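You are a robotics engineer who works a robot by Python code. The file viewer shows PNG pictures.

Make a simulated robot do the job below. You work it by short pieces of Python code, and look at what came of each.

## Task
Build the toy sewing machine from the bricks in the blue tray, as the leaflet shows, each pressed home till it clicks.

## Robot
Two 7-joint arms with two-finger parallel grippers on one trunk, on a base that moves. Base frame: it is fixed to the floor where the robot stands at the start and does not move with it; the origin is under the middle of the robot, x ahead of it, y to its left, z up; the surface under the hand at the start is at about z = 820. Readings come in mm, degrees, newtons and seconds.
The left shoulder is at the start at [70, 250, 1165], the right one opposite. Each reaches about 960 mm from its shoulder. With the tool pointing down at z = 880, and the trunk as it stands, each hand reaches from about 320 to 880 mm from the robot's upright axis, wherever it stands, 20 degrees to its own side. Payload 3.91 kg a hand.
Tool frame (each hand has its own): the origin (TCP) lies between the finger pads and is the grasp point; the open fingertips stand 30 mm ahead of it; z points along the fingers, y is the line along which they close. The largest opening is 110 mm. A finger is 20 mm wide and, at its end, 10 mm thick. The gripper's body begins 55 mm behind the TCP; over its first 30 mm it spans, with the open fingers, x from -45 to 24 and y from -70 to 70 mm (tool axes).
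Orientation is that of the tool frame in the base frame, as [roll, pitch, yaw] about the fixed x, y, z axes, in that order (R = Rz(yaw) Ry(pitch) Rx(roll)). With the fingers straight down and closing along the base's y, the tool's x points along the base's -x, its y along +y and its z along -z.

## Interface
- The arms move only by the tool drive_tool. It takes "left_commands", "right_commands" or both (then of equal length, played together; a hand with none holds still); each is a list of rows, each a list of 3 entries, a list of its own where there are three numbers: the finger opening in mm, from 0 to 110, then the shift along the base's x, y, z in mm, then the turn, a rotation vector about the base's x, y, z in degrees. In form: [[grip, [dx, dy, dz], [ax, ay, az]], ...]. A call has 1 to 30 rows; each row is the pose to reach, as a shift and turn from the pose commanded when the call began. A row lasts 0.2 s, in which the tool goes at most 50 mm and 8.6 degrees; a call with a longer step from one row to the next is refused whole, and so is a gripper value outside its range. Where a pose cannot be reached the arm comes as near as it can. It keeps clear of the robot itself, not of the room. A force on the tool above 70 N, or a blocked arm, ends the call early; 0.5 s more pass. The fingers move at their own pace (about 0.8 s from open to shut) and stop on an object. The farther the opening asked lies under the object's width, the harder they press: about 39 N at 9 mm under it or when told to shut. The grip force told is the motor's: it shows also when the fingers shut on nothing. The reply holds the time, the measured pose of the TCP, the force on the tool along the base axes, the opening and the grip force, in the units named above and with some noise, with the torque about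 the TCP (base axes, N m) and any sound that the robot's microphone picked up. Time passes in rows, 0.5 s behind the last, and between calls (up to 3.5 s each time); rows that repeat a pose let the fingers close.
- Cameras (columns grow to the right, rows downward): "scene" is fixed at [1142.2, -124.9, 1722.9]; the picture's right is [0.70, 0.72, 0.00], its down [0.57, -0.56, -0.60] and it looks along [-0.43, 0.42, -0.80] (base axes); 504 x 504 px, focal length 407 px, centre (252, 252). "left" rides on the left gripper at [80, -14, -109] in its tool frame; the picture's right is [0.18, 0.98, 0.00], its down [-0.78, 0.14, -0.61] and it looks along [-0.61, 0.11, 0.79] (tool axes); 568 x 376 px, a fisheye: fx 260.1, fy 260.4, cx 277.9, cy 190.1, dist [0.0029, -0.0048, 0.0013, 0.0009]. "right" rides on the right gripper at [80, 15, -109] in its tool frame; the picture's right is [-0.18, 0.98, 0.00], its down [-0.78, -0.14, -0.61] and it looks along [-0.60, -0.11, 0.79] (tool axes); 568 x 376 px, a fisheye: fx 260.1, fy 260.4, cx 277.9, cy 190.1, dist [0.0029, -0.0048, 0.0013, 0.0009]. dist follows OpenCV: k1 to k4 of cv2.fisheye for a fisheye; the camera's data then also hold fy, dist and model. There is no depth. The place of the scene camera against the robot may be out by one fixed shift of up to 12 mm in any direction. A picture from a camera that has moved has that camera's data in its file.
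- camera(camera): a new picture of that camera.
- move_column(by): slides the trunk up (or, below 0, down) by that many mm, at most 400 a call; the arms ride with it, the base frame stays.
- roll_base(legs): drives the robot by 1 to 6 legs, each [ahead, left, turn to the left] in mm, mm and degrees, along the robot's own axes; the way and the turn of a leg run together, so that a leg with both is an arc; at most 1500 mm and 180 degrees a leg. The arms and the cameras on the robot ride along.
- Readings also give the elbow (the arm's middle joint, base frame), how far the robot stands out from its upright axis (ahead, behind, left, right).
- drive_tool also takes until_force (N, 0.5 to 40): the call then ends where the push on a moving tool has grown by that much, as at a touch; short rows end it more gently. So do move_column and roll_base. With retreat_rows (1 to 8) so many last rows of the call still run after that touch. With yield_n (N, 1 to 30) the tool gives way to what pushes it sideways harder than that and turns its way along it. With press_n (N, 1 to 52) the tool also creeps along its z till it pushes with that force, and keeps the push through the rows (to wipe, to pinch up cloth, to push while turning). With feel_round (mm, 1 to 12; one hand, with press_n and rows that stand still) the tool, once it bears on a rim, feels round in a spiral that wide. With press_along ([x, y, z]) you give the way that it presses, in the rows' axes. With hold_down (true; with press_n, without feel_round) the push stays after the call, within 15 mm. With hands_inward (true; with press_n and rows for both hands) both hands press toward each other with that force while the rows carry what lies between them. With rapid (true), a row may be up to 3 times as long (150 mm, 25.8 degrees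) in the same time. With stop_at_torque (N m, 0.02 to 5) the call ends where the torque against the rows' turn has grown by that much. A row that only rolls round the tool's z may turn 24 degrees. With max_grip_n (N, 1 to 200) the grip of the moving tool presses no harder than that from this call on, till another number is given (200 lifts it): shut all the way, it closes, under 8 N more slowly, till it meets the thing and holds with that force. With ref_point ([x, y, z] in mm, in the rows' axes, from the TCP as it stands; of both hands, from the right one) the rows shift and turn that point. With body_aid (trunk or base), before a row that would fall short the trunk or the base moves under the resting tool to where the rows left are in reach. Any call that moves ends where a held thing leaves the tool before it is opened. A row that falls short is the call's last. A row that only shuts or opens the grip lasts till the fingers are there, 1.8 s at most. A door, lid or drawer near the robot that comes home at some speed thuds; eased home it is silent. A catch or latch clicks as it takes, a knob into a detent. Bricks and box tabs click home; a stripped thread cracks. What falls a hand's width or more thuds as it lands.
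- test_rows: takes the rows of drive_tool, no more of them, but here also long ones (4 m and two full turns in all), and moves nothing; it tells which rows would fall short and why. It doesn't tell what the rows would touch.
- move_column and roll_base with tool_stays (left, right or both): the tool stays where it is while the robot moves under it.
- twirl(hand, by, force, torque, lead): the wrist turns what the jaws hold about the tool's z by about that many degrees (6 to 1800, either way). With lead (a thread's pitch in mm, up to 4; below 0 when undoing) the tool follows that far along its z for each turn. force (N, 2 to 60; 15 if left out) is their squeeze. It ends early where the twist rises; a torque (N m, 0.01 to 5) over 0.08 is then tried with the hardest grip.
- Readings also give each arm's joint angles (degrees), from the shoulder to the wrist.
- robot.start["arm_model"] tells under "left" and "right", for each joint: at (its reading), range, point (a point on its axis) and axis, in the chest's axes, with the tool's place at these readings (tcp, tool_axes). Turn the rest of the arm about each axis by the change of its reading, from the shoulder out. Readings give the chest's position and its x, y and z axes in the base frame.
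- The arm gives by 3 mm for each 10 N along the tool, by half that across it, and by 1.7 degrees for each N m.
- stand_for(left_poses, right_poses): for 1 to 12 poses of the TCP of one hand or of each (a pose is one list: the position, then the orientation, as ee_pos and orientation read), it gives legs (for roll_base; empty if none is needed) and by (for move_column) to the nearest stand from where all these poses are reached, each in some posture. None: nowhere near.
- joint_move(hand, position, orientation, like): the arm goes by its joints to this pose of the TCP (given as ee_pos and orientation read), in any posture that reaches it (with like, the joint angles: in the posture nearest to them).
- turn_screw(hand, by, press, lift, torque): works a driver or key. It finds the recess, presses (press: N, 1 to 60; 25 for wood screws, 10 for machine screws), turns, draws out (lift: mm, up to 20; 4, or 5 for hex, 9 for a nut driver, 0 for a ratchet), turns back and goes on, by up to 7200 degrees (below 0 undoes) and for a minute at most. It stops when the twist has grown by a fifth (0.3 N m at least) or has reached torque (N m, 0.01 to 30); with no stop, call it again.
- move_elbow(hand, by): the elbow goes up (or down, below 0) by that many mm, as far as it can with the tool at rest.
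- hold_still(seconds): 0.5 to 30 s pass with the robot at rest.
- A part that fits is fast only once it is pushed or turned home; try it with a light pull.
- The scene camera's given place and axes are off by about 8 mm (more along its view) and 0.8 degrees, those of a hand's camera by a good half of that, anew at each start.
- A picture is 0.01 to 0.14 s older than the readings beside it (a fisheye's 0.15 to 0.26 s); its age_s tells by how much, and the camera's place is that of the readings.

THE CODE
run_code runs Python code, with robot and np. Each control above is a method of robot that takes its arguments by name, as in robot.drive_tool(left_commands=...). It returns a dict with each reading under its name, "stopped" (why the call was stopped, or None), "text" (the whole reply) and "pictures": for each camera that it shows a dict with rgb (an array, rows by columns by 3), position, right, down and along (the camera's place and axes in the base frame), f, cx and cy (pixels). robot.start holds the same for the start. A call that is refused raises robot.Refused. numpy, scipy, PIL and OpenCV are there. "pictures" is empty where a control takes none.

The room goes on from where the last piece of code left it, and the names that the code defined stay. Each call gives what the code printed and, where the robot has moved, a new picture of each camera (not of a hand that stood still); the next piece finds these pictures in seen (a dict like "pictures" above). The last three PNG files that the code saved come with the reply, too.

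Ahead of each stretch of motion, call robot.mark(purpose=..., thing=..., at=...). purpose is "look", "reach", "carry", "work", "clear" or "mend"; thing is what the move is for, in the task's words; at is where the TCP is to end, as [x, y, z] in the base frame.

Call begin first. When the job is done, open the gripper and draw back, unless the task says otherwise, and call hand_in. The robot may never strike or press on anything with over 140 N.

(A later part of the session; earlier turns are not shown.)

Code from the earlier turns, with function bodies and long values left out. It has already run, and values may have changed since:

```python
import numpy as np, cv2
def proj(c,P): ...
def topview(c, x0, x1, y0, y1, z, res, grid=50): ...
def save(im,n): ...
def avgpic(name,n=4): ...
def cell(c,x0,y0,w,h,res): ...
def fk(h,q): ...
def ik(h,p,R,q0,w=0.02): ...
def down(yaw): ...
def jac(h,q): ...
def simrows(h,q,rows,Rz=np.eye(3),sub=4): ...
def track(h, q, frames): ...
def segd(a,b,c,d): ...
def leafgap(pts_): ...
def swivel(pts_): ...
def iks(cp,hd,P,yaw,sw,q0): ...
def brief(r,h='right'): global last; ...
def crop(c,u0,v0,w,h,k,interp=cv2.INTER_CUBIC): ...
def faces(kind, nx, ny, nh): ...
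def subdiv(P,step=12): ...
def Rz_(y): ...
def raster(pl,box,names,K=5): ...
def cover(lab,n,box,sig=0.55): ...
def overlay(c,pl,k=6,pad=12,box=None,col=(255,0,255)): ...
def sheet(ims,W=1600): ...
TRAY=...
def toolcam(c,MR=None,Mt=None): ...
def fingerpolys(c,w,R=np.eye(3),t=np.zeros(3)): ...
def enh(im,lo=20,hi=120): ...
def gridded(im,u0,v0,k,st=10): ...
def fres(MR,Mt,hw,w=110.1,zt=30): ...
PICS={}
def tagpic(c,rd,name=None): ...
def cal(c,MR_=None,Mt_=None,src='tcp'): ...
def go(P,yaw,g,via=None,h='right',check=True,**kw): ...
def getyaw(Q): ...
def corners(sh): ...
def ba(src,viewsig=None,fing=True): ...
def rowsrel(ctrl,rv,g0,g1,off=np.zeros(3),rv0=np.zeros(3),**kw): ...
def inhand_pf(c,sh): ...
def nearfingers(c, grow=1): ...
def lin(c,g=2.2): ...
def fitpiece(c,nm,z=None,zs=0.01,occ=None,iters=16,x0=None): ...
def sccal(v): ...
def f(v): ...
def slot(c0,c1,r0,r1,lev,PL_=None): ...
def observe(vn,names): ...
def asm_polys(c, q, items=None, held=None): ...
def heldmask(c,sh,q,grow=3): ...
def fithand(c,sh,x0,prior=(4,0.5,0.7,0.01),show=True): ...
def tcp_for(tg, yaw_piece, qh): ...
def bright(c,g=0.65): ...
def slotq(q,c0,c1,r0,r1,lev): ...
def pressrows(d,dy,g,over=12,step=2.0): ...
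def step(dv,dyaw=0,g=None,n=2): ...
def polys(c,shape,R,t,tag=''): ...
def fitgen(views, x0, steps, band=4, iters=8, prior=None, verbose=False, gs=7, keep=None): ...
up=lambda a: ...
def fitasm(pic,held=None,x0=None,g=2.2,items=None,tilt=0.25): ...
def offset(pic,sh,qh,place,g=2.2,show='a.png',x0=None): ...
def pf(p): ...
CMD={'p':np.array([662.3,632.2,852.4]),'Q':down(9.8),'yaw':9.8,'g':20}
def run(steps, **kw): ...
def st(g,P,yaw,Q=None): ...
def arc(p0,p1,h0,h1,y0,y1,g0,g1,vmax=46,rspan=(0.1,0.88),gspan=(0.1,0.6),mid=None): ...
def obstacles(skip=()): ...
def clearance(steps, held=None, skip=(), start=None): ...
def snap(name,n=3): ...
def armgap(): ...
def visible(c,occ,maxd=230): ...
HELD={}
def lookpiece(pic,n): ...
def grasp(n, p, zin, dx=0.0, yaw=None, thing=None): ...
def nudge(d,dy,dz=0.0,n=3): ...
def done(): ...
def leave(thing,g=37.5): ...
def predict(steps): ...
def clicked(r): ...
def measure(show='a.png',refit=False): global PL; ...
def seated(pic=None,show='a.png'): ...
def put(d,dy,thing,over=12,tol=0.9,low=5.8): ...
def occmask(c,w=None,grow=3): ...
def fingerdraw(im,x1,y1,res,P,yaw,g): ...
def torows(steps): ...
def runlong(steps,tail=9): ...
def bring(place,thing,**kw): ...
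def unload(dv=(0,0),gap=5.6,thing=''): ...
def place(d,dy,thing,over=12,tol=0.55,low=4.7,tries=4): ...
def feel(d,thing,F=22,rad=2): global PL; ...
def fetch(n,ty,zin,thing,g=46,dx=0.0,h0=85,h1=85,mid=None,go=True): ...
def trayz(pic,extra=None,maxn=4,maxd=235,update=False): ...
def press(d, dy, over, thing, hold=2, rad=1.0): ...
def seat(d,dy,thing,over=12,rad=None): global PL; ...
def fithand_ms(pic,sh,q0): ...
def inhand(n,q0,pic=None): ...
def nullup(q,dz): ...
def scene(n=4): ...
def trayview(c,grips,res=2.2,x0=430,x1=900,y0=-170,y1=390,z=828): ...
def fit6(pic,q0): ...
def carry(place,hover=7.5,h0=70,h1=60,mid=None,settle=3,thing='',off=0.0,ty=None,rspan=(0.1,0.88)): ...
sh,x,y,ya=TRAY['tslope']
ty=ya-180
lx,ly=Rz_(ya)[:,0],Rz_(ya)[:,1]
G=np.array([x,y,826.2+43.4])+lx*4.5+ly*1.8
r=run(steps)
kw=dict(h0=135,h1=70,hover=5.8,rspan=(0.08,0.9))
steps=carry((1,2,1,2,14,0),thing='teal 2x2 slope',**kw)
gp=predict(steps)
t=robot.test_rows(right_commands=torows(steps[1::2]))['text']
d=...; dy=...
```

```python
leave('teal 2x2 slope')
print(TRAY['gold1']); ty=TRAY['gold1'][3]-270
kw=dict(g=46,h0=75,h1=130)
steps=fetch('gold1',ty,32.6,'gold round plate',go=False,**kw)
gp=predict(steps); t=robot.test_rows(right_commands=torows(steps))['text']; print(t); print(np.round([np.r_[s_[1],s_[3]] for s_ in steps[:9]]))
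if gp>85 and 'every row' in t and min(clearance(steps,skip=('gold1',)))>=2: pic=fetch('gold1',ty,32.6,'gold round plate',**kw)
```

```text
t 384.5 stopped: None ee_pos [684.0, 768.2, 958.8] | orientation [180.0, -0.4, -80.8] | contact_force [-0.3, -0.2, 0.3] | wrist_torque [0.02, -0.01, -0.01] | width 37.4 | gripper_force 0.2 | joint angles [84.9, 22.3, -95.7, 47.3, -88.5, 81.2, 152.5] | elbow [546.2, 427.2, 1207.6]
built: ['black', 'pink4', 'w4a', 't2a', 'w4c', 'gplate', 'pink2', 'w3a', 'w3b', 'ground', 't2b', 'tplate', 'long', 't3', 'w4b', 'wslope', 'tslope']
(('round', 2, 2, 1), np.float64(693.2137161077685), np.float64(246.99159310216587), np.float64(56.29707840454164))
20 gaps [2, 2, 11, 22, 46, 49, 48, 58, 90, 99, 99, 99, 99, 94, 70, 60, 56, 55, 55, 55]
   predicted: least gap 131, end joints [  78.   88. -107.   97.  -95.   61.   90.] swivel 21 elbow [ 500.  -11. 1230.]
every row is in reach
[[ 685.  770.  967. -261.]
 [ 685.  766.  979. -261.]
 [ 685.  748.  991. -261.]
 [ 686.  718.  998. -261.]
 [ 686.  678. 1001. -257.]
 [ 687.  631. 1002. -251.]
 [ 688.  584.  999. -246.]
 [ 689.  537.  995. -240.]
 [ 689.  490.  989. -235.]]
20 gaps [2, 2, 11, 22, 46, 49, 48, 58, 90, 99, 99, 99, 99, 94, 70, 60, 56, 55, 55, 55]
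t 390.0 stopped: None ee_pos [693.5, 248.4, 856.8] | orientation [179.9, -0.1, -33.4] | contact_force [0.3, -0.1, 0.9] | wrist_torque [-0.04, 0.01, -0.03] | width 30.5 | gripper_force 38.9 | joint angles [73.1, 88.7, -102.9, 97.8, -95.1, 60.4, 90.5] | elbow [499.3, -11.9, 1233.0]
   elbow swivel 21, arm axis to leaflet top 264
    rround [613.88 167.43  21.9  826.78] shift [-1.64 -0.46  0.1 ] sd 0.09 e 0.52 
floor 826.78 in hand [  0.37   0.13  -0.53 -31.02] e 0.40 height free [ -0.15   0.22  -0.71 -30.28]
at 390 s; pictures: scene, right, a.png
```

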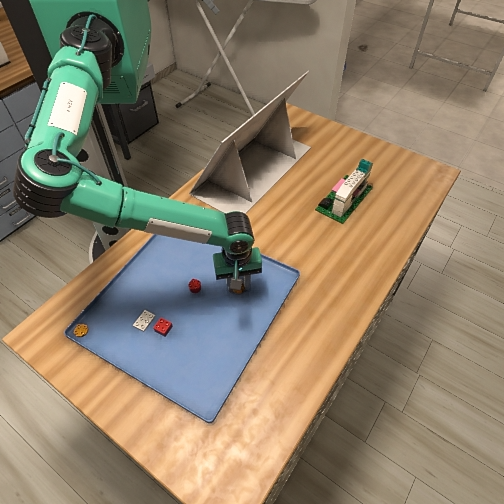

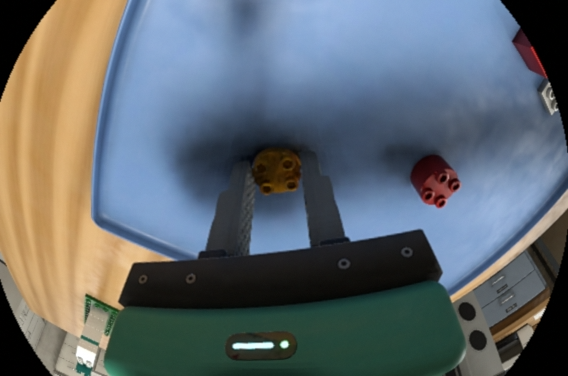

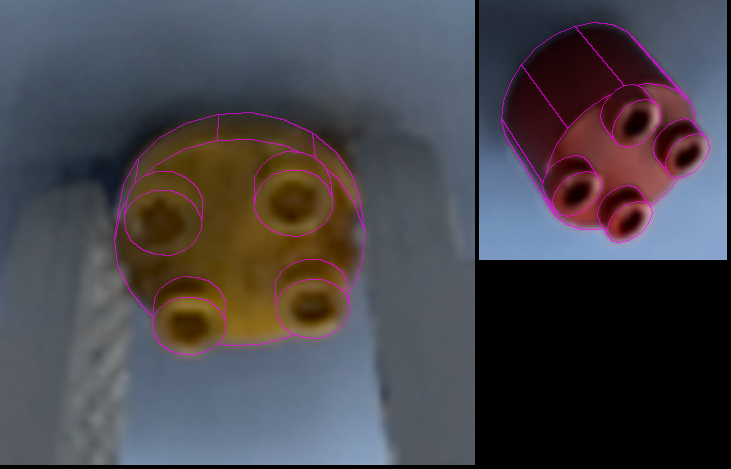

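```python
HELD['q']=np.array([0.4,0.14,-0.55,-31.1])
d,dy=bring((6,7,1,2,14,-180),'gold round plate',h0=135,h1=65,hover=5.8)
```

```text
26 gaps [63, 64, 69, 81, 99, 99, 99, 99, 99, 99, 68, 46, 43, 40, 33, 24, 18, 12, 8, 5, 3, 2, 1, 1, 1, 1]
   predicted: least gap 145, end joints [ 83.  33. -92.  60. -92.  82. 154.] swivel 2 elbow [ 574.  348. 1198.]
t 395.8 stopped: None ee_pos [697.3, 691.6, 953.0] | orientation [179.9, -0.3, -80.1] | contact_force [-0.9, 0.0, -0.8] | wrist_torque [-0.01, -0.01, -0.01] | width 29.9 | gripper_force 38.7 | joint angles [85.4, 34.6, -97.3, 62.4, -88.8, 79.6, 154.5] | elbow [577.8, 344.3, 1213.1]
   elbow swivel 7, arm axis to leaflet top 157
in hand [  0.4    0.14  -0.55 -31.1 ] refit [  0.65  -0.06  -0.85 -31.1 ]
plate [679.36 706.73 -81.03 828.03   0.09  -0.12] e 0.61 | to go [ 0.11  0.52 -5.41] (fwd 0.49 left -0.19) turn -0.38
at 396 s; pictures: scene, right, a.png
```

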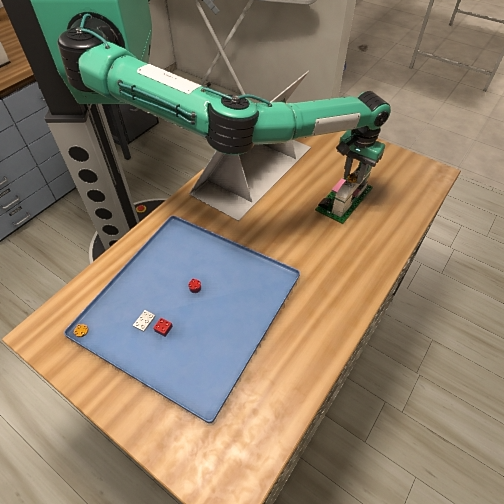

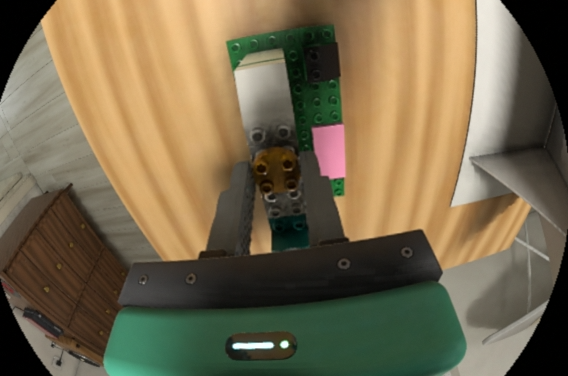

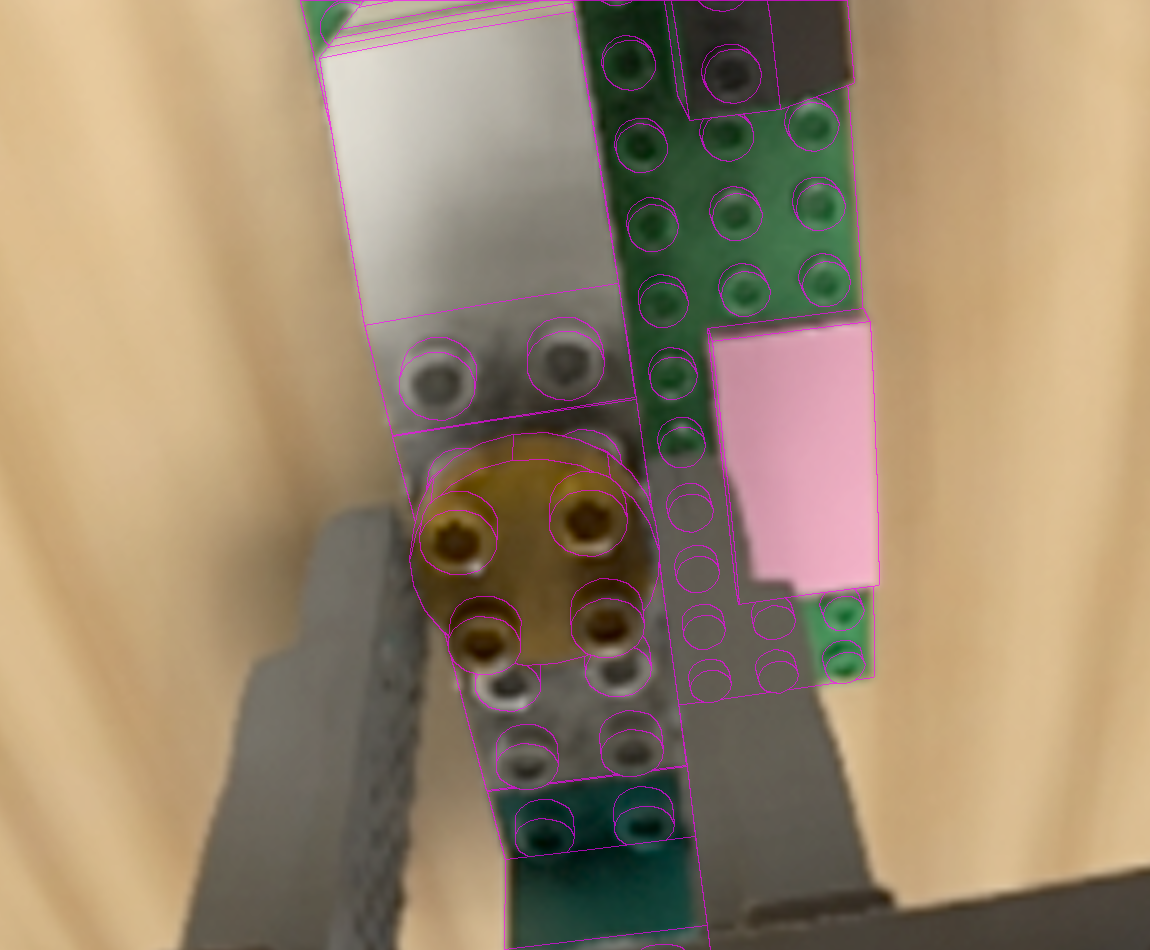

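```python
ok=seat(d,0,'gold round plate',over=11,rad=0)
```

```text
t 398.1 stopped: None ee_pos [697.5, 693.5, 948.1] | orientation [180.0, -0.2, -80.2] | contact_force [-3.5, -2.5, 21.9] | wrist_torque [-0.08, 0.1, 0.0] | width 30.6 | gripper_force 39.3 | joint angles [84.7, 34.2, -97.2, 61.4, -88.9, 79.0, 154.0] | elbow [578.1, 347.9, 1207.4]
   >> heard: click
plate [679.51 706.36 -80.81 827.69   0.06  -0.21] e 0.56 | to go [ 0.28  0.3  -0.32] (fwd 0.25 left -0.33) turn -0.06
CLICK
at 398 s; pictures: scene, right, a.png
```

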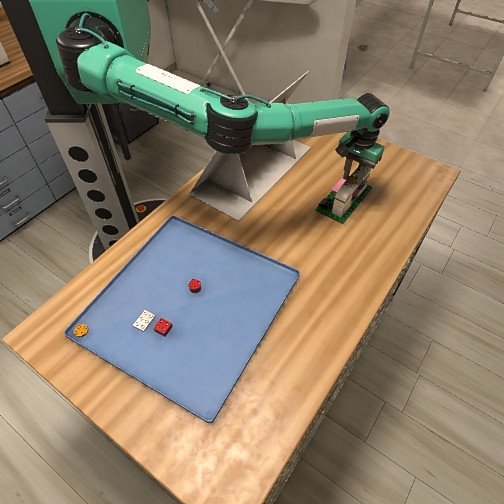

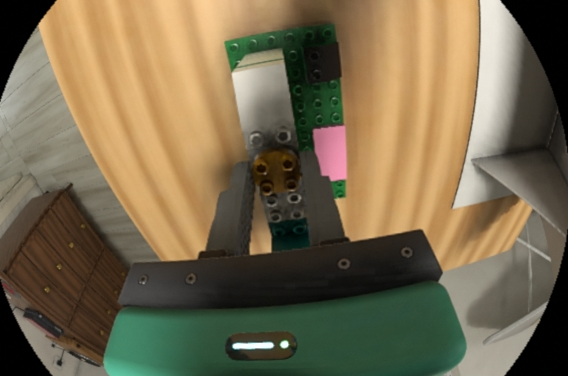

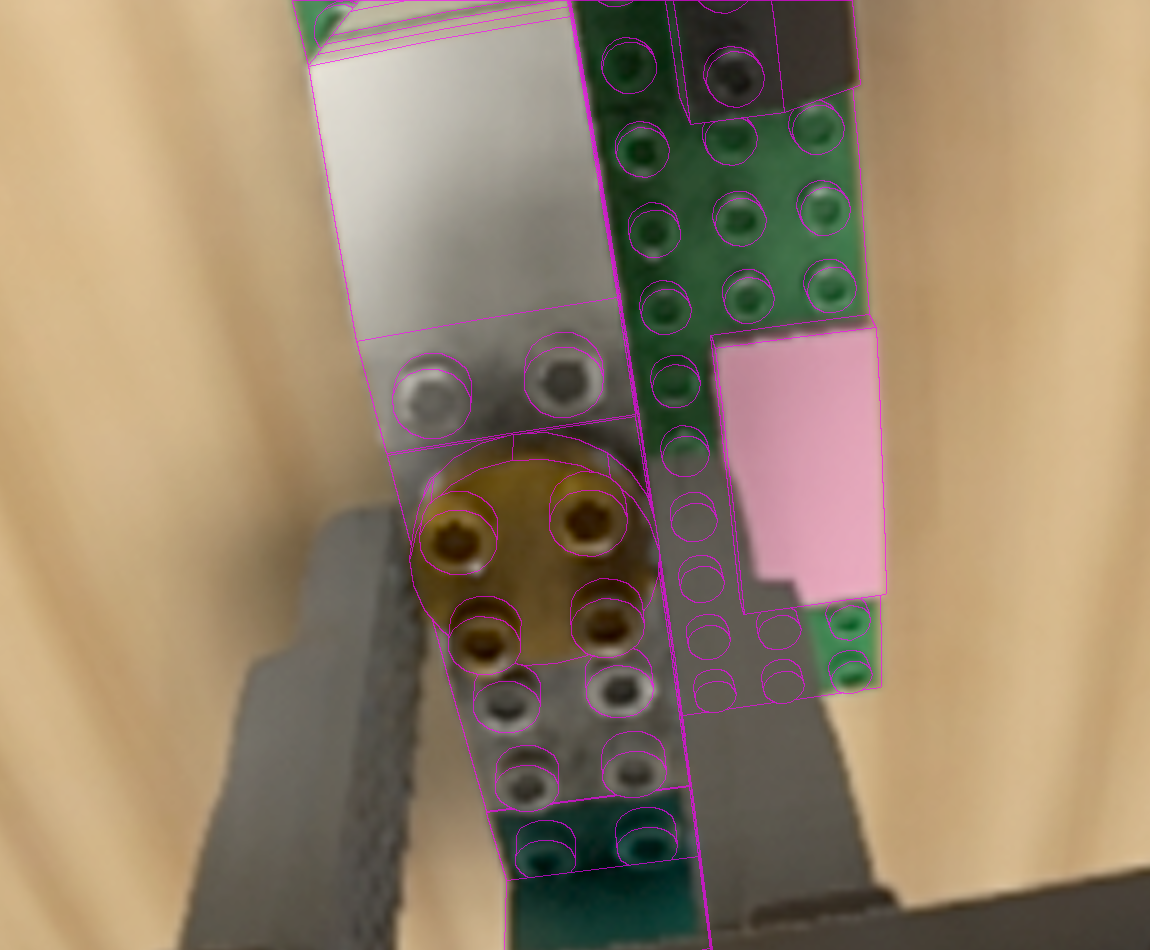

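```python
leave('gold round plate')
print(TRAY['rround']); ty=TRAY['rround'][3]-270
kw=dict(g=46,h0=75,h1=125,mid=[690,350,985])
steps=fetch('rround',ty,37.0,'red round brick',go=False,**kw)
gp=predict(steps); t=robot.test_rows(right_commands=torows(steps))['text']; print(t)
if gp>85 and 'every row' in t and min(clearance(steps,skip=('rround',)))>=2: pic=fetch('rround',ty,37.0,'red round brick',**kw)
```

```text
t 399.3 stopped: None ee_pos [695.7, 692.6, 946.0] | orientation [179.9, -0.3, -80.2] | contact_force [-0.2, -0.8, -0.2] | wrist_torque [-0.01, 0.02, 0.02] | width 37.5 | gripper_force 0.1 | joint angles [84.9, 34.7, -97.3, 62.6, -89.1, 79.1, 154.7] | elbow [578.2, 344.8, 1210.2]
built: ['black', 'pink4', 'w4a', 't2a', 'w4c', 'gplate', 'pink2', 'w3a', 'w3b', 'ground', 't2b', 'tplate', 'long', 't3', 'w4b', 'wslope', 'tslope', 'gold1']
(('round', 2, 2, 3), np.float64(614.9741291325853), np.float64(167.73502131539897), np.float64(21.902979536808736))
21 gaps [2, 2, 11, 24, 37, 44, 71, 99, 99, 99, 99, 99, 99, 99, 99, 99, 99, 99, 99, 99, 99]
   predicted: least gap 154, end joints [  81.  104. -114.  111. -101.   59.  124.] swivel 23 elbow [ 423.  -84. 1245.]
every row is in reach
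21 gaps [2, 2, 11, 24, 37, 44, 71, 99, 99, 99, 99, 99, 99, 99, 99, 99, 99, 99, 99, 99, 99]
t 404.6 stopped: None ee_pos [615.3, 167.4, 860.8] | orientation [179.9, 0.1, -68.1] | contact_force [-0.4, -0.5, 1.3] | wrist_torque [0.03, 0.01, 0.01] | width 29.9 | gripper_force 37.0 | joint angles [79.4, 103.9, -112.4, 111.0, -100.2, 58.7, 123.9] | elbow [423.2, -82.2, 1247.3]
   elbow swivel 23, arm axis to leaflet top 275
floor 825.20 in hand [  0.62  -0.08  -1.59 -37.  ] e 0.40 height free [  0.93  -0.13  -1.71 -37.37]
at 405 s; pictures: scene, right, a.png
```

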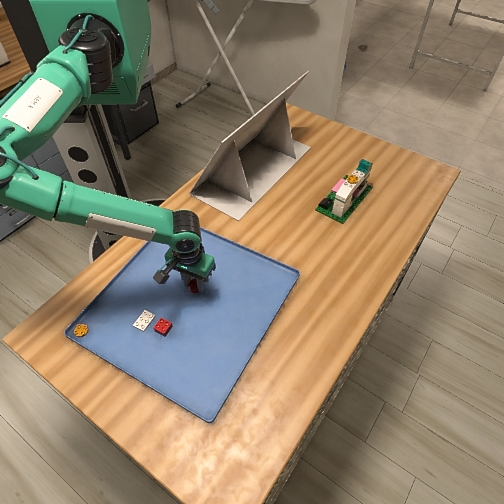

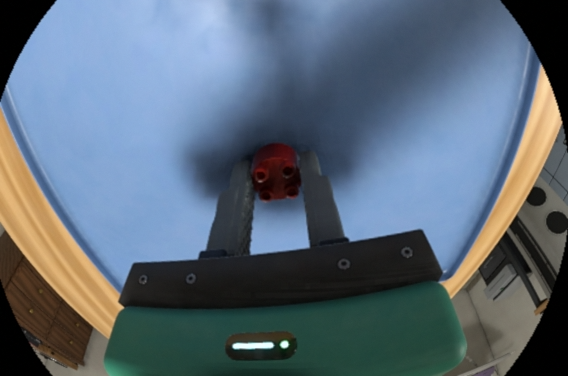

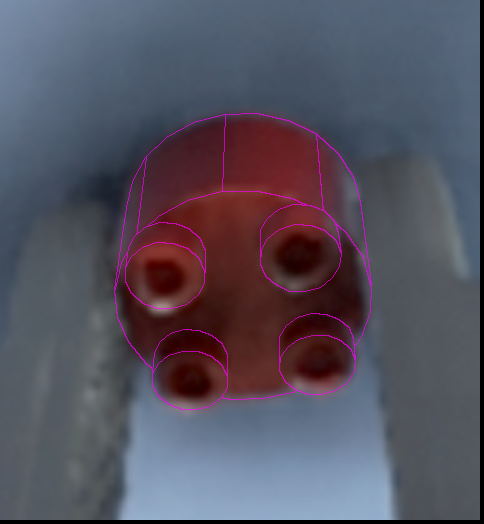

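```python
q,e=fithand(pic,HELD['sh'],[0,-0.08,-1.6,-36.1],(4,.5,3,0.01)); print(q,e); HELD['q']=q
d,dy=bring((6,7,1,2,15,-180),'red round brick',h0=135,h1=65,hover=6.0,mid=[690,350,990])
```

```text
[ -0.03   0.06  -1.64 -36.1 ] 0.4085275521223501
28 gaps [99, 99, 99, 99, 99, 99, 99, 99, 99, 99, 99, 99, 69, 50, 47, 39, 33, 24, 18, 13, 9, 6, 4, 2, 1, 1, 1, 1]
   predicted: least gap 153, end joints [ 85.  34. -95.  61. -90.  82. 153.] swivel 4 elbow [ 577.  347. 1209.]
t 410.3 stopped: None ee_pos [696.9, 693.3, 963.5] | orientation [-179.8, 0.0, -79.0] | contact_force [-0.2, 0.1, 0.7] | wrist_torque [-0.03, 0.02, 0.02] | width 29.9 | gripper_force 36.8 | joint angles [84.8, 35.1, -94.8, 63.1, -90.5, 81.0, 153.7] | elbow [579.6, 340.6, 1212.6]
   elbow swivel 5, arm axis to leaflet top 159
in hand [ -0.03   0.06  -1.64 -36.1 ] refit [  0.2   -0.02  -0.24 -36.1 ]
plate [679.5  706.73 -80.71 828.31   0.1   -0.15] e 0.59 | to go [-0.32  0.6  -5.32] (fwd 0.65 left 0.20) turn -0.06
at 410 s; pictures: scene, right, a.png
```

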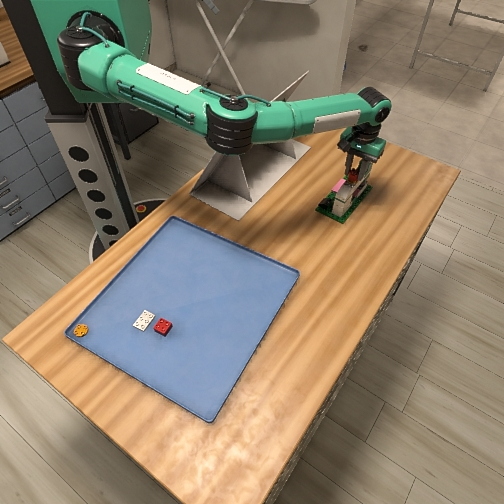

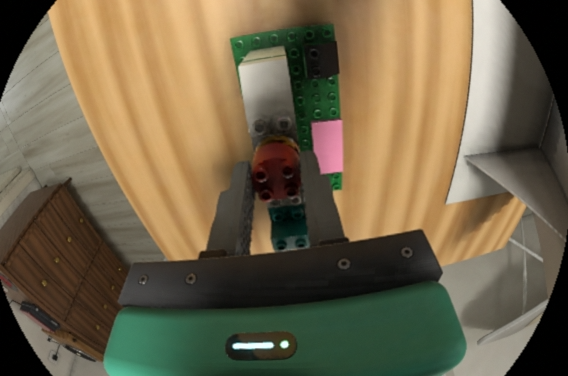

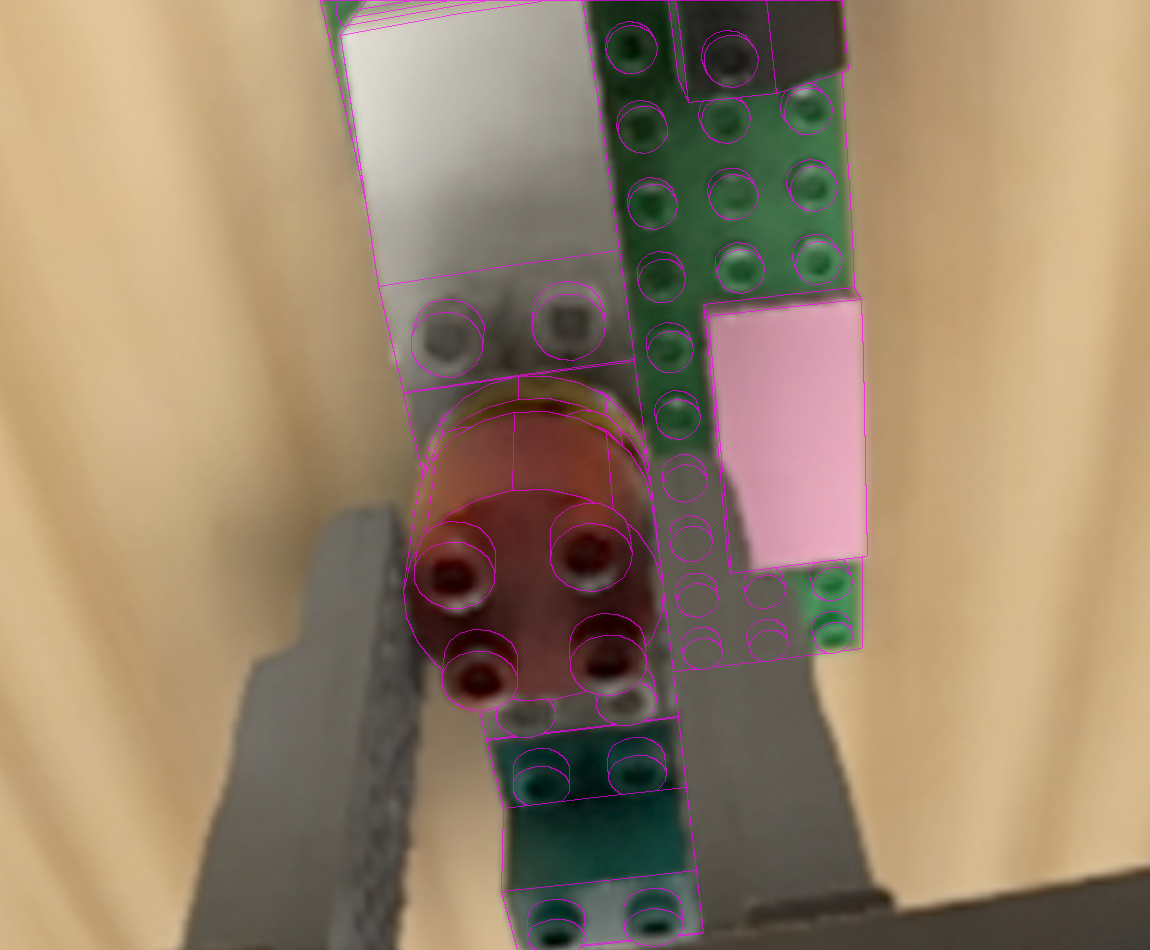

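```python
ok=seat(d,-0.9,'red round brick',over=11,rad=0)
```

```text
t 412.6 stopped: None ee_pos [697.6, 693.5, 959.0] | orientation [-179.7, 0.1, -79.6] | contact_force [-0.1, -3.0, 23.1] | wrist_torque [-0.12, 0.07, 0.06] | width 29.9 | gripper_force 36.7 | joint angles [84.1, 34.5, -94.7, 61.9, -90.6, 80.5, 153.7] | elbow [578.5, 346.1, 1205.9]
   >> heard: click
plate [679.76 706.48 -80.01 828.03   0.18  -0.04] e 0.56 | to go [-0.04  0.29 -0.29] (fwd 0.29 left -0.01) turn 1.24
CLICK
at 413 s; pictures: scene, right, a.png
```

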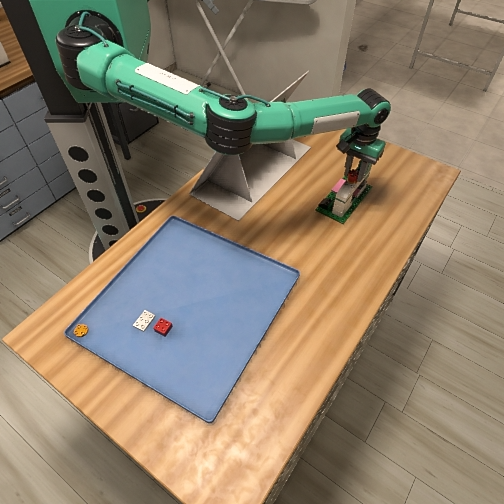

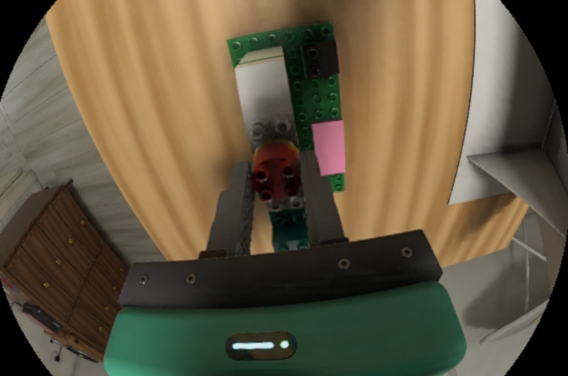

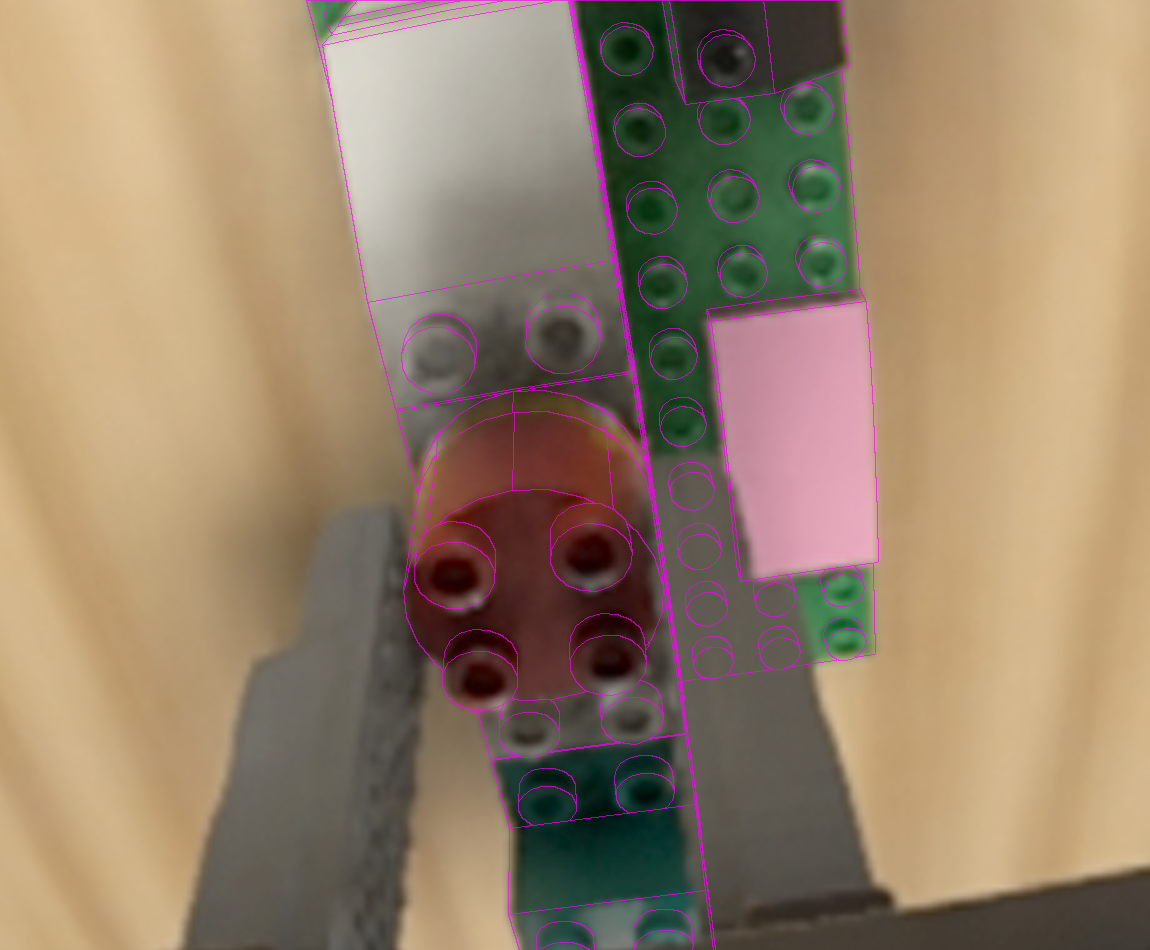

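```python
good=[]
for nm,pc_ in PICS.items():
    c=cal(pc_); P=np.array([[520,-108,832.],[500,-135,835]]); uv=proj(c,P); v=(P-c['position'])@c['along']
    if (v>0).all() and (uv[:,0]>5).all() and (uv[:,0]<563).all() and (uv[:,1]>5).all() and (uv[:,1]<371).all():
        oc=occmask(c,grow=0); u=np.round(uv).astype(int)
        if not oc[u[0,1],u[0,0]]: print(nm,np.round(c['position']),np.round(uv).tolist(),oc[u[:,1],u[:,0]],np.round(np.linalg.norm(P-c['position'],axis=1))); good.append((np.linalg.norm(P[0]-c['position']),nm))
good.sort(); ims=[]
for _,nm in good[:4]:
    c=cal(PICS[nm]); im=topview(c,470,580,-160,-50,835,7,grid=20); cv2.putText(im,nm,(300,60),0,1,(255,255,255),2); ims.append(im)
    print(nm,fitpiece(c,'gold2',z=825.8,zs=0.01,occ=occmask(c,grow=1))[:2])
save(np.vstack([np.hstack(ims[:2]),np.hstack(ims[2:4])]),'a.png'); print(TRAY['gold2'])
```

```text
R0 [ 406.  -50. 1186.] [[252.0, 105.0], [230.0, 96.0]] [False False] [376. 373.]
R1 [ 407.  -63. 1186.] [[261.0, 103.0], [239.0, 94.0]] [False False] [374. 370.]
H1 [ 417.  -17. 1029.] [[151.0, 124.0], [123.0, 102.0]] [False False] [240. 242.]
G1 [415. -16. 967.] [[115.0, 167.0], [78.0, 140.0]] [False False] [194. 197.]
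H2 [ 573.  102. 1017.] [[95.0, 163.0], [74.0, 170.0]] [False False] [285. 307.]
A_pink4 [655. 224. 992.] [[108.0, 275.0], [99.0, 282.0]] [False False] [393. 422.]
G_pink4 [653. 223. 970.] [[104.0, 288.0], [95.0, 294.0]] [False False] [383. 412.]
G_gplate [557. 105. 968.] [[459.0, 219.0], [457.0, 244.0]] [False False] [255. 280.]
G_w3a [658.  51. 974.] [[111.0, 222.0], [103.0, 241.0]] [False False] [254. 281.]
A_wslope [891. -46. 998.] [[545.0, 189.0], [560.0, 183.0]] [False False] [411. 433.]
G1 (array([ 518.33, -106.12,   37.16,  825.79]), np.float64(0.72133259155596))
H1 (array([ 517.88, -106.17,   36.97,  825.8 ]), np.float64(0.6524385085290595))
G_w3a (array([ 517.41, -104.89,   36.36,  825.8 ]), np.float64(0.6098092984905372))
G_gplate (array([ 520.07, -105.11,   37.29,  825.8 ]), np.float64(0.7446838473322281))
(('round', 2, 2, 1), np.float64(520.4241615633316), np.float64(-107.86436763143327), np.float64(36.99786274637383))
at 413 s; pictures: a.png
```

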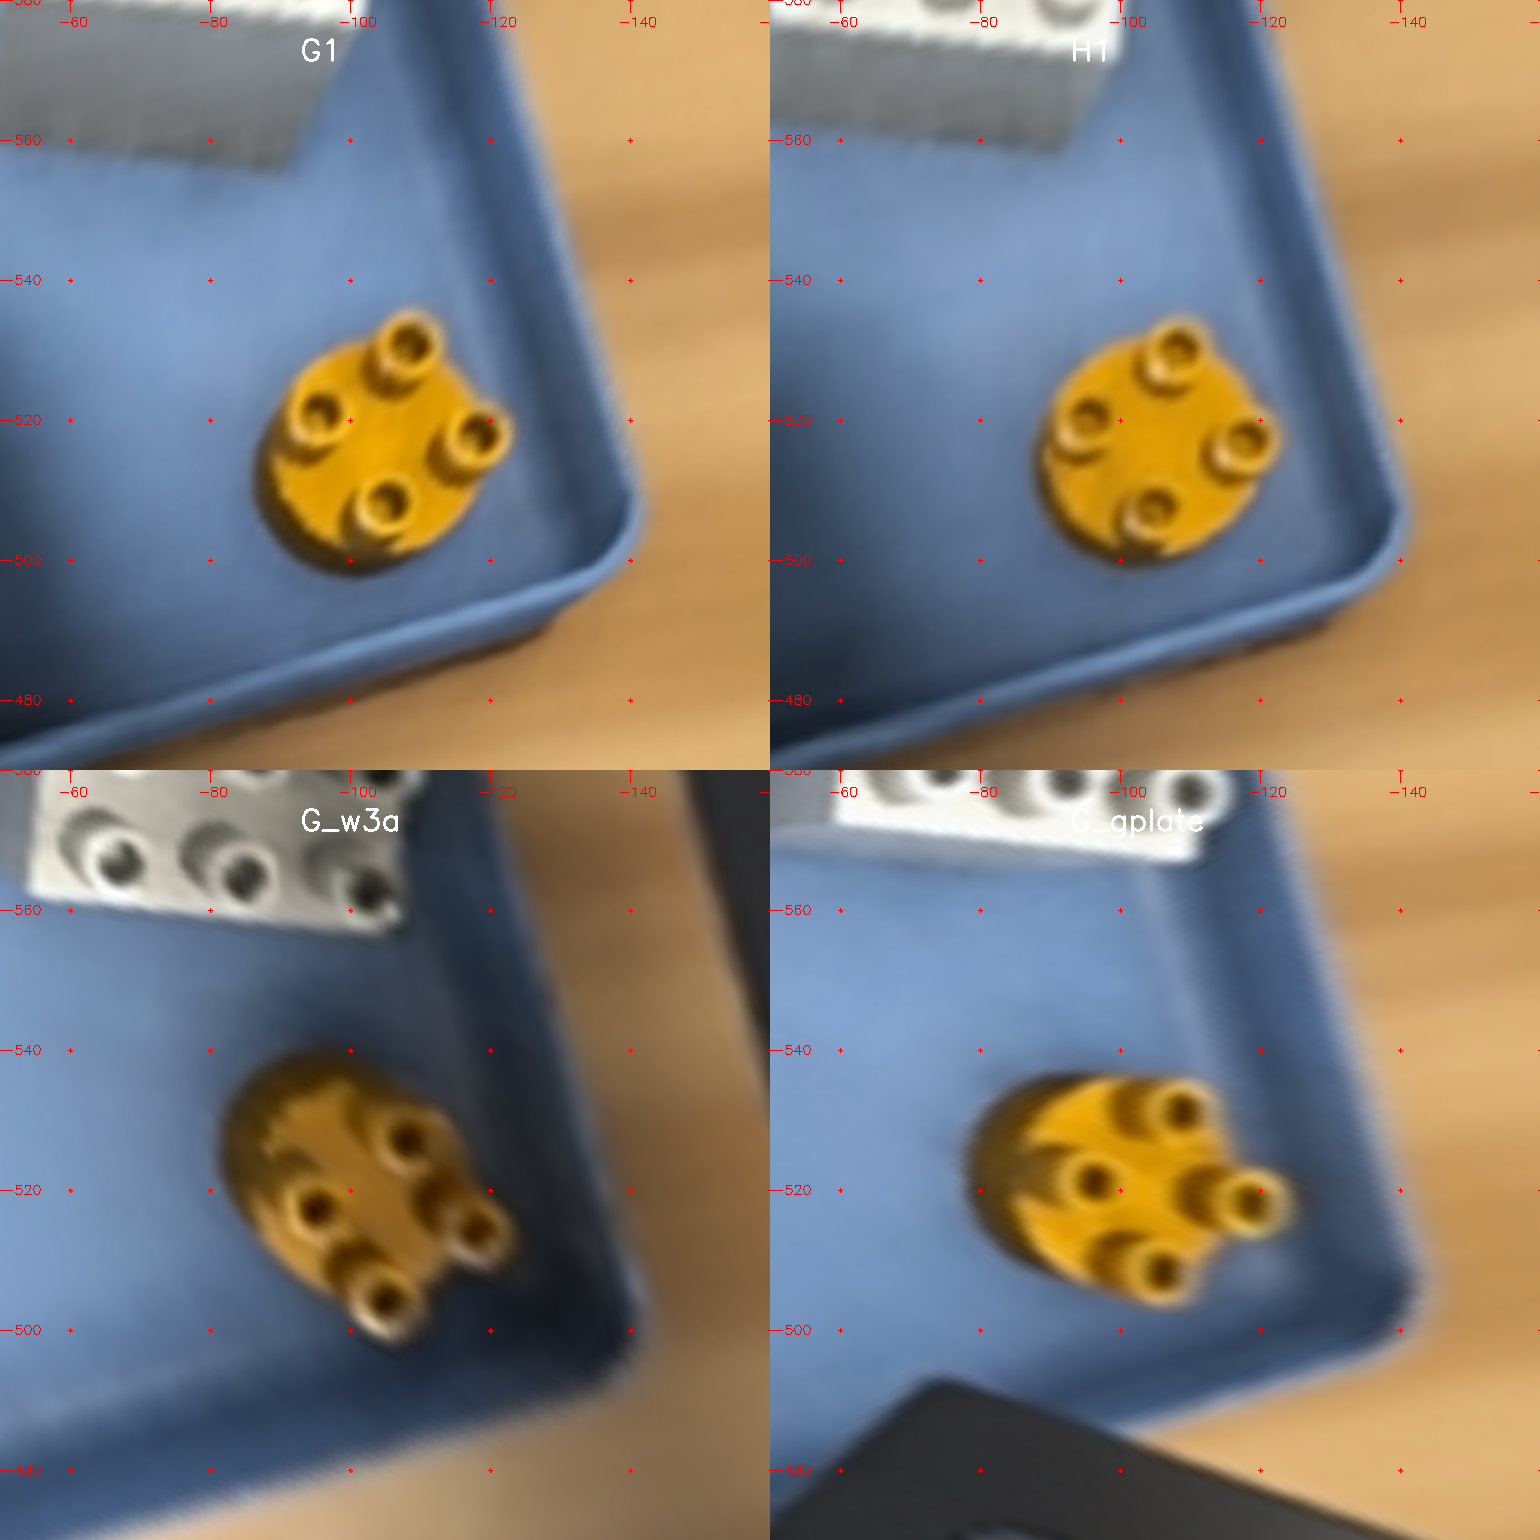

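```python
leave('red round brick')
TRAY['gold2']=(TRAY['gold2'][0],518.5,-105.8,37.0)
sh,x,y,ya=TRAY['gold2']; ty=-118.5; fw=Rz_(ty)[:,0]
G=np.array([x,y,826.0+32.0])-fw*5.5; Hv=G+[0,0,17]
steps=arc(CMD['p'],Hv,70,85,CMD['yaw'],ty,CMD['g'],38.5,mid=[700,250,1010],rspan=(0.05,0.96),gspan=(0.2,0.6),vmax=48)
print(len(steps),'gaps',clearance(steps)); print(np.round([np.r_[s_[1],s_[3]] for s_ in steps]))
gp=predict(steps+[st(38,G,ty)]); print(robot.test_rows(right_commands=torows(steps[1::2]+[st(38,G,ty)]))['text'])
print([ (j['range']) for j in robot.start['arm_model']['right']['joints']] if 'joints' in robot.start['arm_model']['right'] else robot.start['arm_model']['right'])
```

```text
t 413.7 stopped: None ee_pos [696.6, 692.3, 957.8] | orientation [179.8, -0.3, -79.5] | contact_force [-0.8, 0.1, -0.1] | wrist_torque [0.01, 0.02, 0.0] | width 37.8 | gripper_force 0.1 | joint angles [85.9, 34.6, -97.1, 62.5, -88.7, 80.4, 153.9] | elbow [580.4, 343.7, 1214.6]
built: ['black', 'pink4', 'w4a', 't2a', 'w4c', 'gplate', 'pink2', 'w3a', 'w3b', 'ground', 't2b', 'tplate', 'long', 't3', 'w4b', 'wslope', 'tslope', 'gold1', 'rround']
28 gaps [2, 1, 1, 8, 18, 34, 49, 63, 89, 99, 99, 99, 99, 99, 99, 99, 99, 99, 87, 86, 80, 79, 61, 47, 34, 22, 15, 10]
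[[ 698.  693.  965. -260.]
 [ 698.  691.  973. -260.]
 [ 698.  683.  983. -260.]
 [ 697.  666.  991. -260.]
 [ 695.  643.  996. -255.]
 [ 692.  614. 1000. -250.]
 [ 689.  580. 1002. -244.]
 [ 684.  541. 1003. -237.]
 [ 678.  497. 1003. -229.]
 [ 671.  453. 1002. -221.]
 [ 664.  410. 1000. -213.]
 [ 655.  366.  998. -206.]
 [ 647.  323.  994. -198.]
 [ 637.  280.  991. -190.]
 [ 627.  237.  986. -182.]
 [ 617.  194.  981. -174.]
 [ 606.  152.  976. -166.]
 [ 594.  109.  969. -158.]
 [ 582.   68.  962. -150.]
 [ 569.   27.  954. -143.]
 [ 557.  -10.  945. -136.]
 [ 546.  -40.  935. -129.]
 [ 536.  -66.  925. -124.]
 [ 528.  -84.  913. -120.]
 [ 523.  -96.  900. -118.]
 [ 521. -100.  888. -118.]
 [ 521. -101.  880. -118.]
 [ 521. -101.  875. -118.]]
   predicted: least gap 156, end joints [  90.  137. -120.  102.  -97.   61.  -48.] swivel 21 elbow [ 204. -156. 1231.]
every row is in reach
{'at': [102.98, 29.75, -89.48, 110.83, -77.12, 92.45, -98.56], 'range': [[-66.0, 170.0], [-23.0, 147.0], [-147.0, 147.0], [2.0, 144.0], [-164.0, 164.0], [-115.0, 115.0], [-172.0, 172.0]], 'point': [[66.3, -175.8, 0.3], [66.3, -251.4, 0.2], [167.8, -311.0, 23.9], [414.1, -432.6, 81.5], [451.0, -318.8, 91.4], [488.5, -70.2, 102.7], [488.8, -70.2, 47.7]], 'axis': [[0.0, -1.0, -0.0012], [0.2277, 0.0012, -0.9737], [0.8454, -0.4964, 0.1971], [-0.2321, -0.0091, 0.9727], [0.149, 0.9878, 0.0448], [-0.9888, 0.1494, -0.0053], [0.0056, 0.0012, -1.0]], 'slides': [False, False, False, False, False, False, False], 'tcp': [489.5, -70.0, -87.3], 'tool_axes': [[-1.0, 0.0005, -0.0056], [0.0005, 1.0, 0.0012], [0.0056, 0.0012, -1.0]]}
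at 414 s; pictures: scene, right
```

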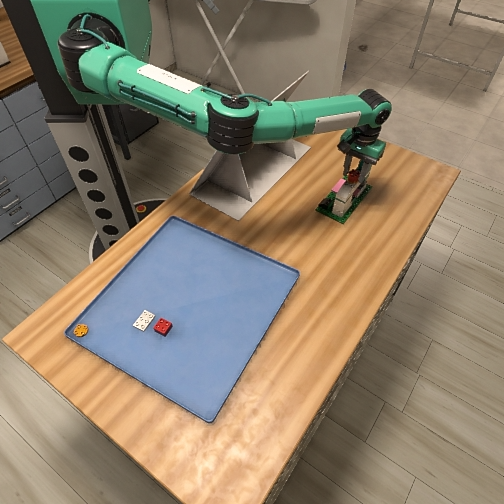

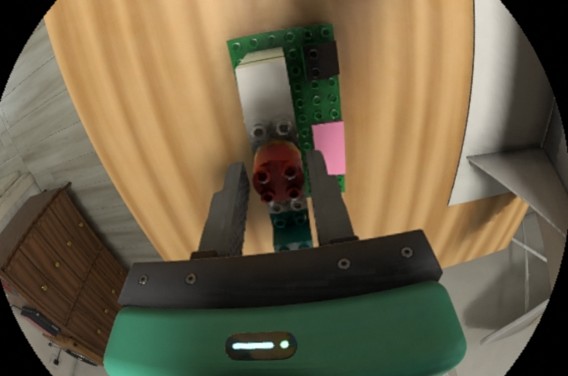

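```python
steps=arc(CMD['p'],Hv,92,85,CMD['yaw'],ty,37.5,37.5,mid=[700,250,1005],rspan=(0.055,0.96),gspan=(0.2,0.6),vmax=48)
print(len(steps),'gaps',clearance(steps)); assert len(steps)<=30
robot.mark(purpose='reach',thing='second gold round plate',at=[float(v) for v in G])
run(steps); armgap()
pic=snap('A_gold2'); c=cal(pic); oc=occmask(c,grow=1)
z,ims=trayz(pic) 
p,e,im=fitpiece(c,'gold2',z=825.8,zs=3,occ=oc); print(z,p,e)
p1,e,im1=fitpiece(c,'gold2',z=826.0,zs=0.01,occ=oc); print(p1,e)
save(sheet([im,im1]+ims),'a.png')
x0,x1,y0,y1,res=470,570,-150,-50,9
im=topview(c,x0,x1,y0,y1,836.8,res,grid=20); G2=np.r_[p1[:2],826+32.0]-fw*5.5
for sg in(1,-1):
    P=np.array([[a,sg*(37.8/2+b)] for a,b in((-10,0),(10,0),(10,10),(-10,10))])@Rz_(ty)[:2,:2].T+G2[:2]
    cv2.polylines(im,[np.round(np.c_[(y1-P[:,1])*res,(x1-P[:,0])*res]).astype(np.int32)],True,(255,0,255),1)
save(im,'b.png'); print(G2,CMD['p'])
```

```text
28 gaps [2, 2, 1, 11, 22, 36, 58, 68, 91, 99, 99, 99, 99, 99, 99, 99, 99, 99, 88, 87, 80, 80, 62, 47, 34, 22, 14, 9]
t 420.1 stopped: None ee_pos [520.3, -102.2, 875.5] | orientation [-179.9, -0.4, 61.5] | contact_force [0.1, -0.3, 0.1] | wrist_torque [-0.02, 0.01, 0.01] | width 37.8 | gripper_force 0.0 | joint angles [84.0, 136.4, -117.6, 103.1, -92.6, 57.8, -48.9] | elbow [207.6, -154.5, 1258.6]
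   elbow swivel 25, arm axis to leaflet top 371
825.2 [ 520.5  -103.99   37.36  825.46] 0.8284266899902596
[ 520.71 -103.78   37.34  826.  ] 0.8391934010093576
[523.33 -98.95 858.  ] [ 521.12 -100.97  875.  ]
at 420 s; pictures: scene, right, a.png, b.png
```

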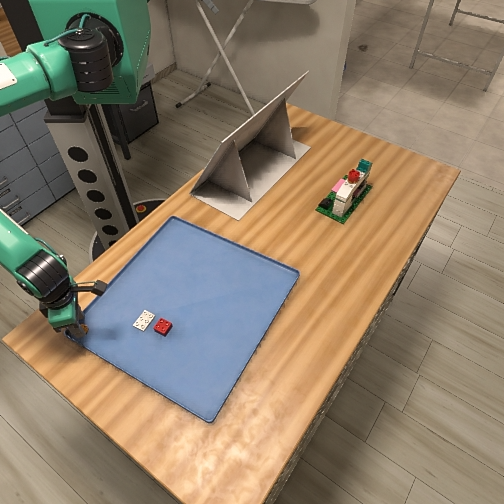

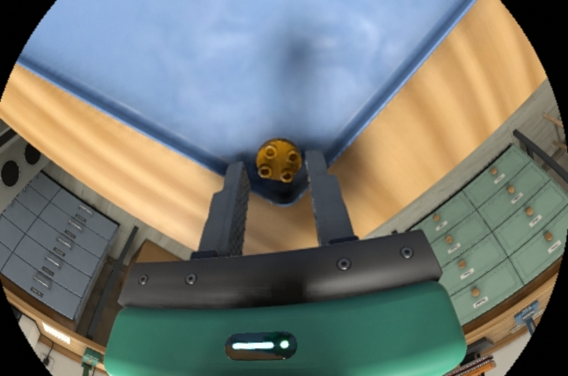

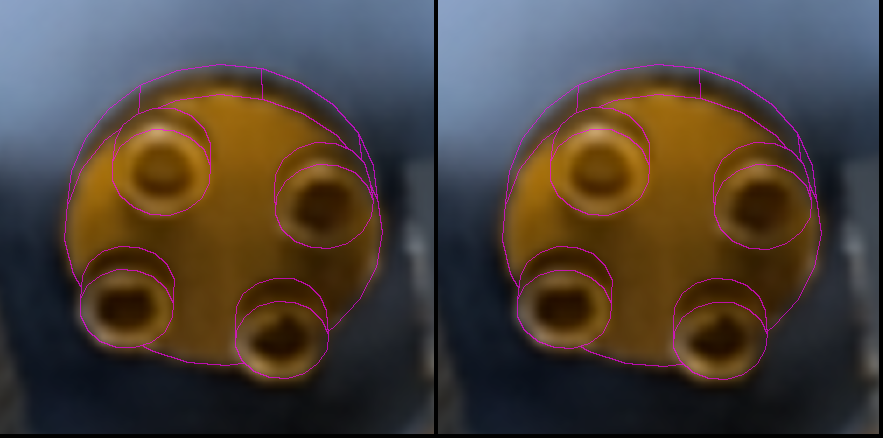

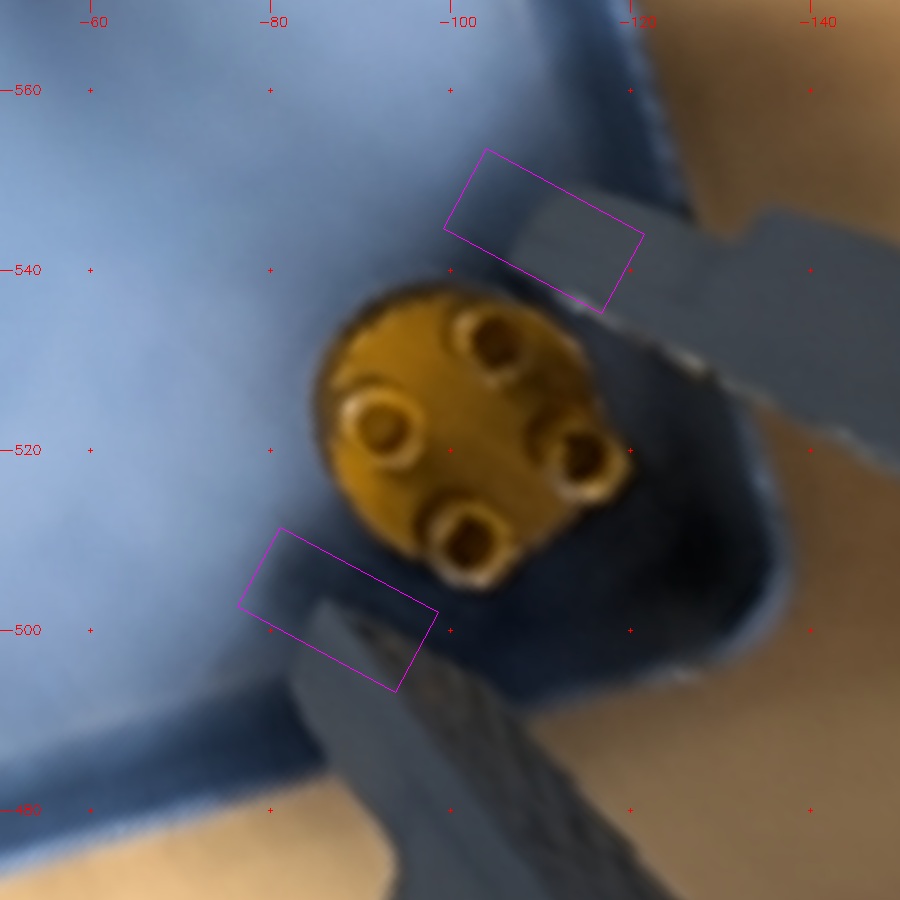

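```python
G=np.array([522.8,-99.5,857.3])
r=run([st(37.5,G+[0,0,z],ty) for z in(14.5,11,7,4,1.5,0)]+[st(37.5,G,ty)])
if np.linalg.norm(r['right_contact_force'])<3 and not r['stopped']:
    run([st(20,G,ty)]*3); pic=inhand('gold2',[5.3,0,-24.3,-32.0]); print(HELD)
```

```text
t 421.8 stopped: None ee_pos [520.7, -102.9, 855.3] | orientation [-179.9, -0.4, 61.5] | contact_force [-0.3, 0.4, -0.6] | wrist_torque [-0.01, -0.04, -0.01] | width 37.8 | gripper_force 0.1 | joint angles [85.1, 134.9, -120.6, 101.8, -93.4, 55.7, -48.4] | elbow [218.0, -153.6, 1254.5]
t 422.8 stopped: None ee_pos [523.2, -100.3, 855.4] | orientation [-179.8, 0.0, 61.6] | contact_force [-0.2, -0.5, -0.1] | wrist_torque [0.02, -0.01, 0.0] | width 30.5 | gripper_force 38.8 | joint angles [84.9, 134.6, -120.5, 101.8, -93.5, 56.0, -48.0] | elbow [223.9, -153.0, 1258.4]
floor 825.20 in hand [  7.21  -0.06 -24.41 -32.1 ] e 0.56 height free [  6.73  -0.   -24.65 -31.4 ]
{'n': 'gold2', 'sh': ('round', 2, 2, 1), 'q': array([  6.93,  -0.02, -24.55, -31.68])}
at 423 s; pictures: scene, right, a.png
```

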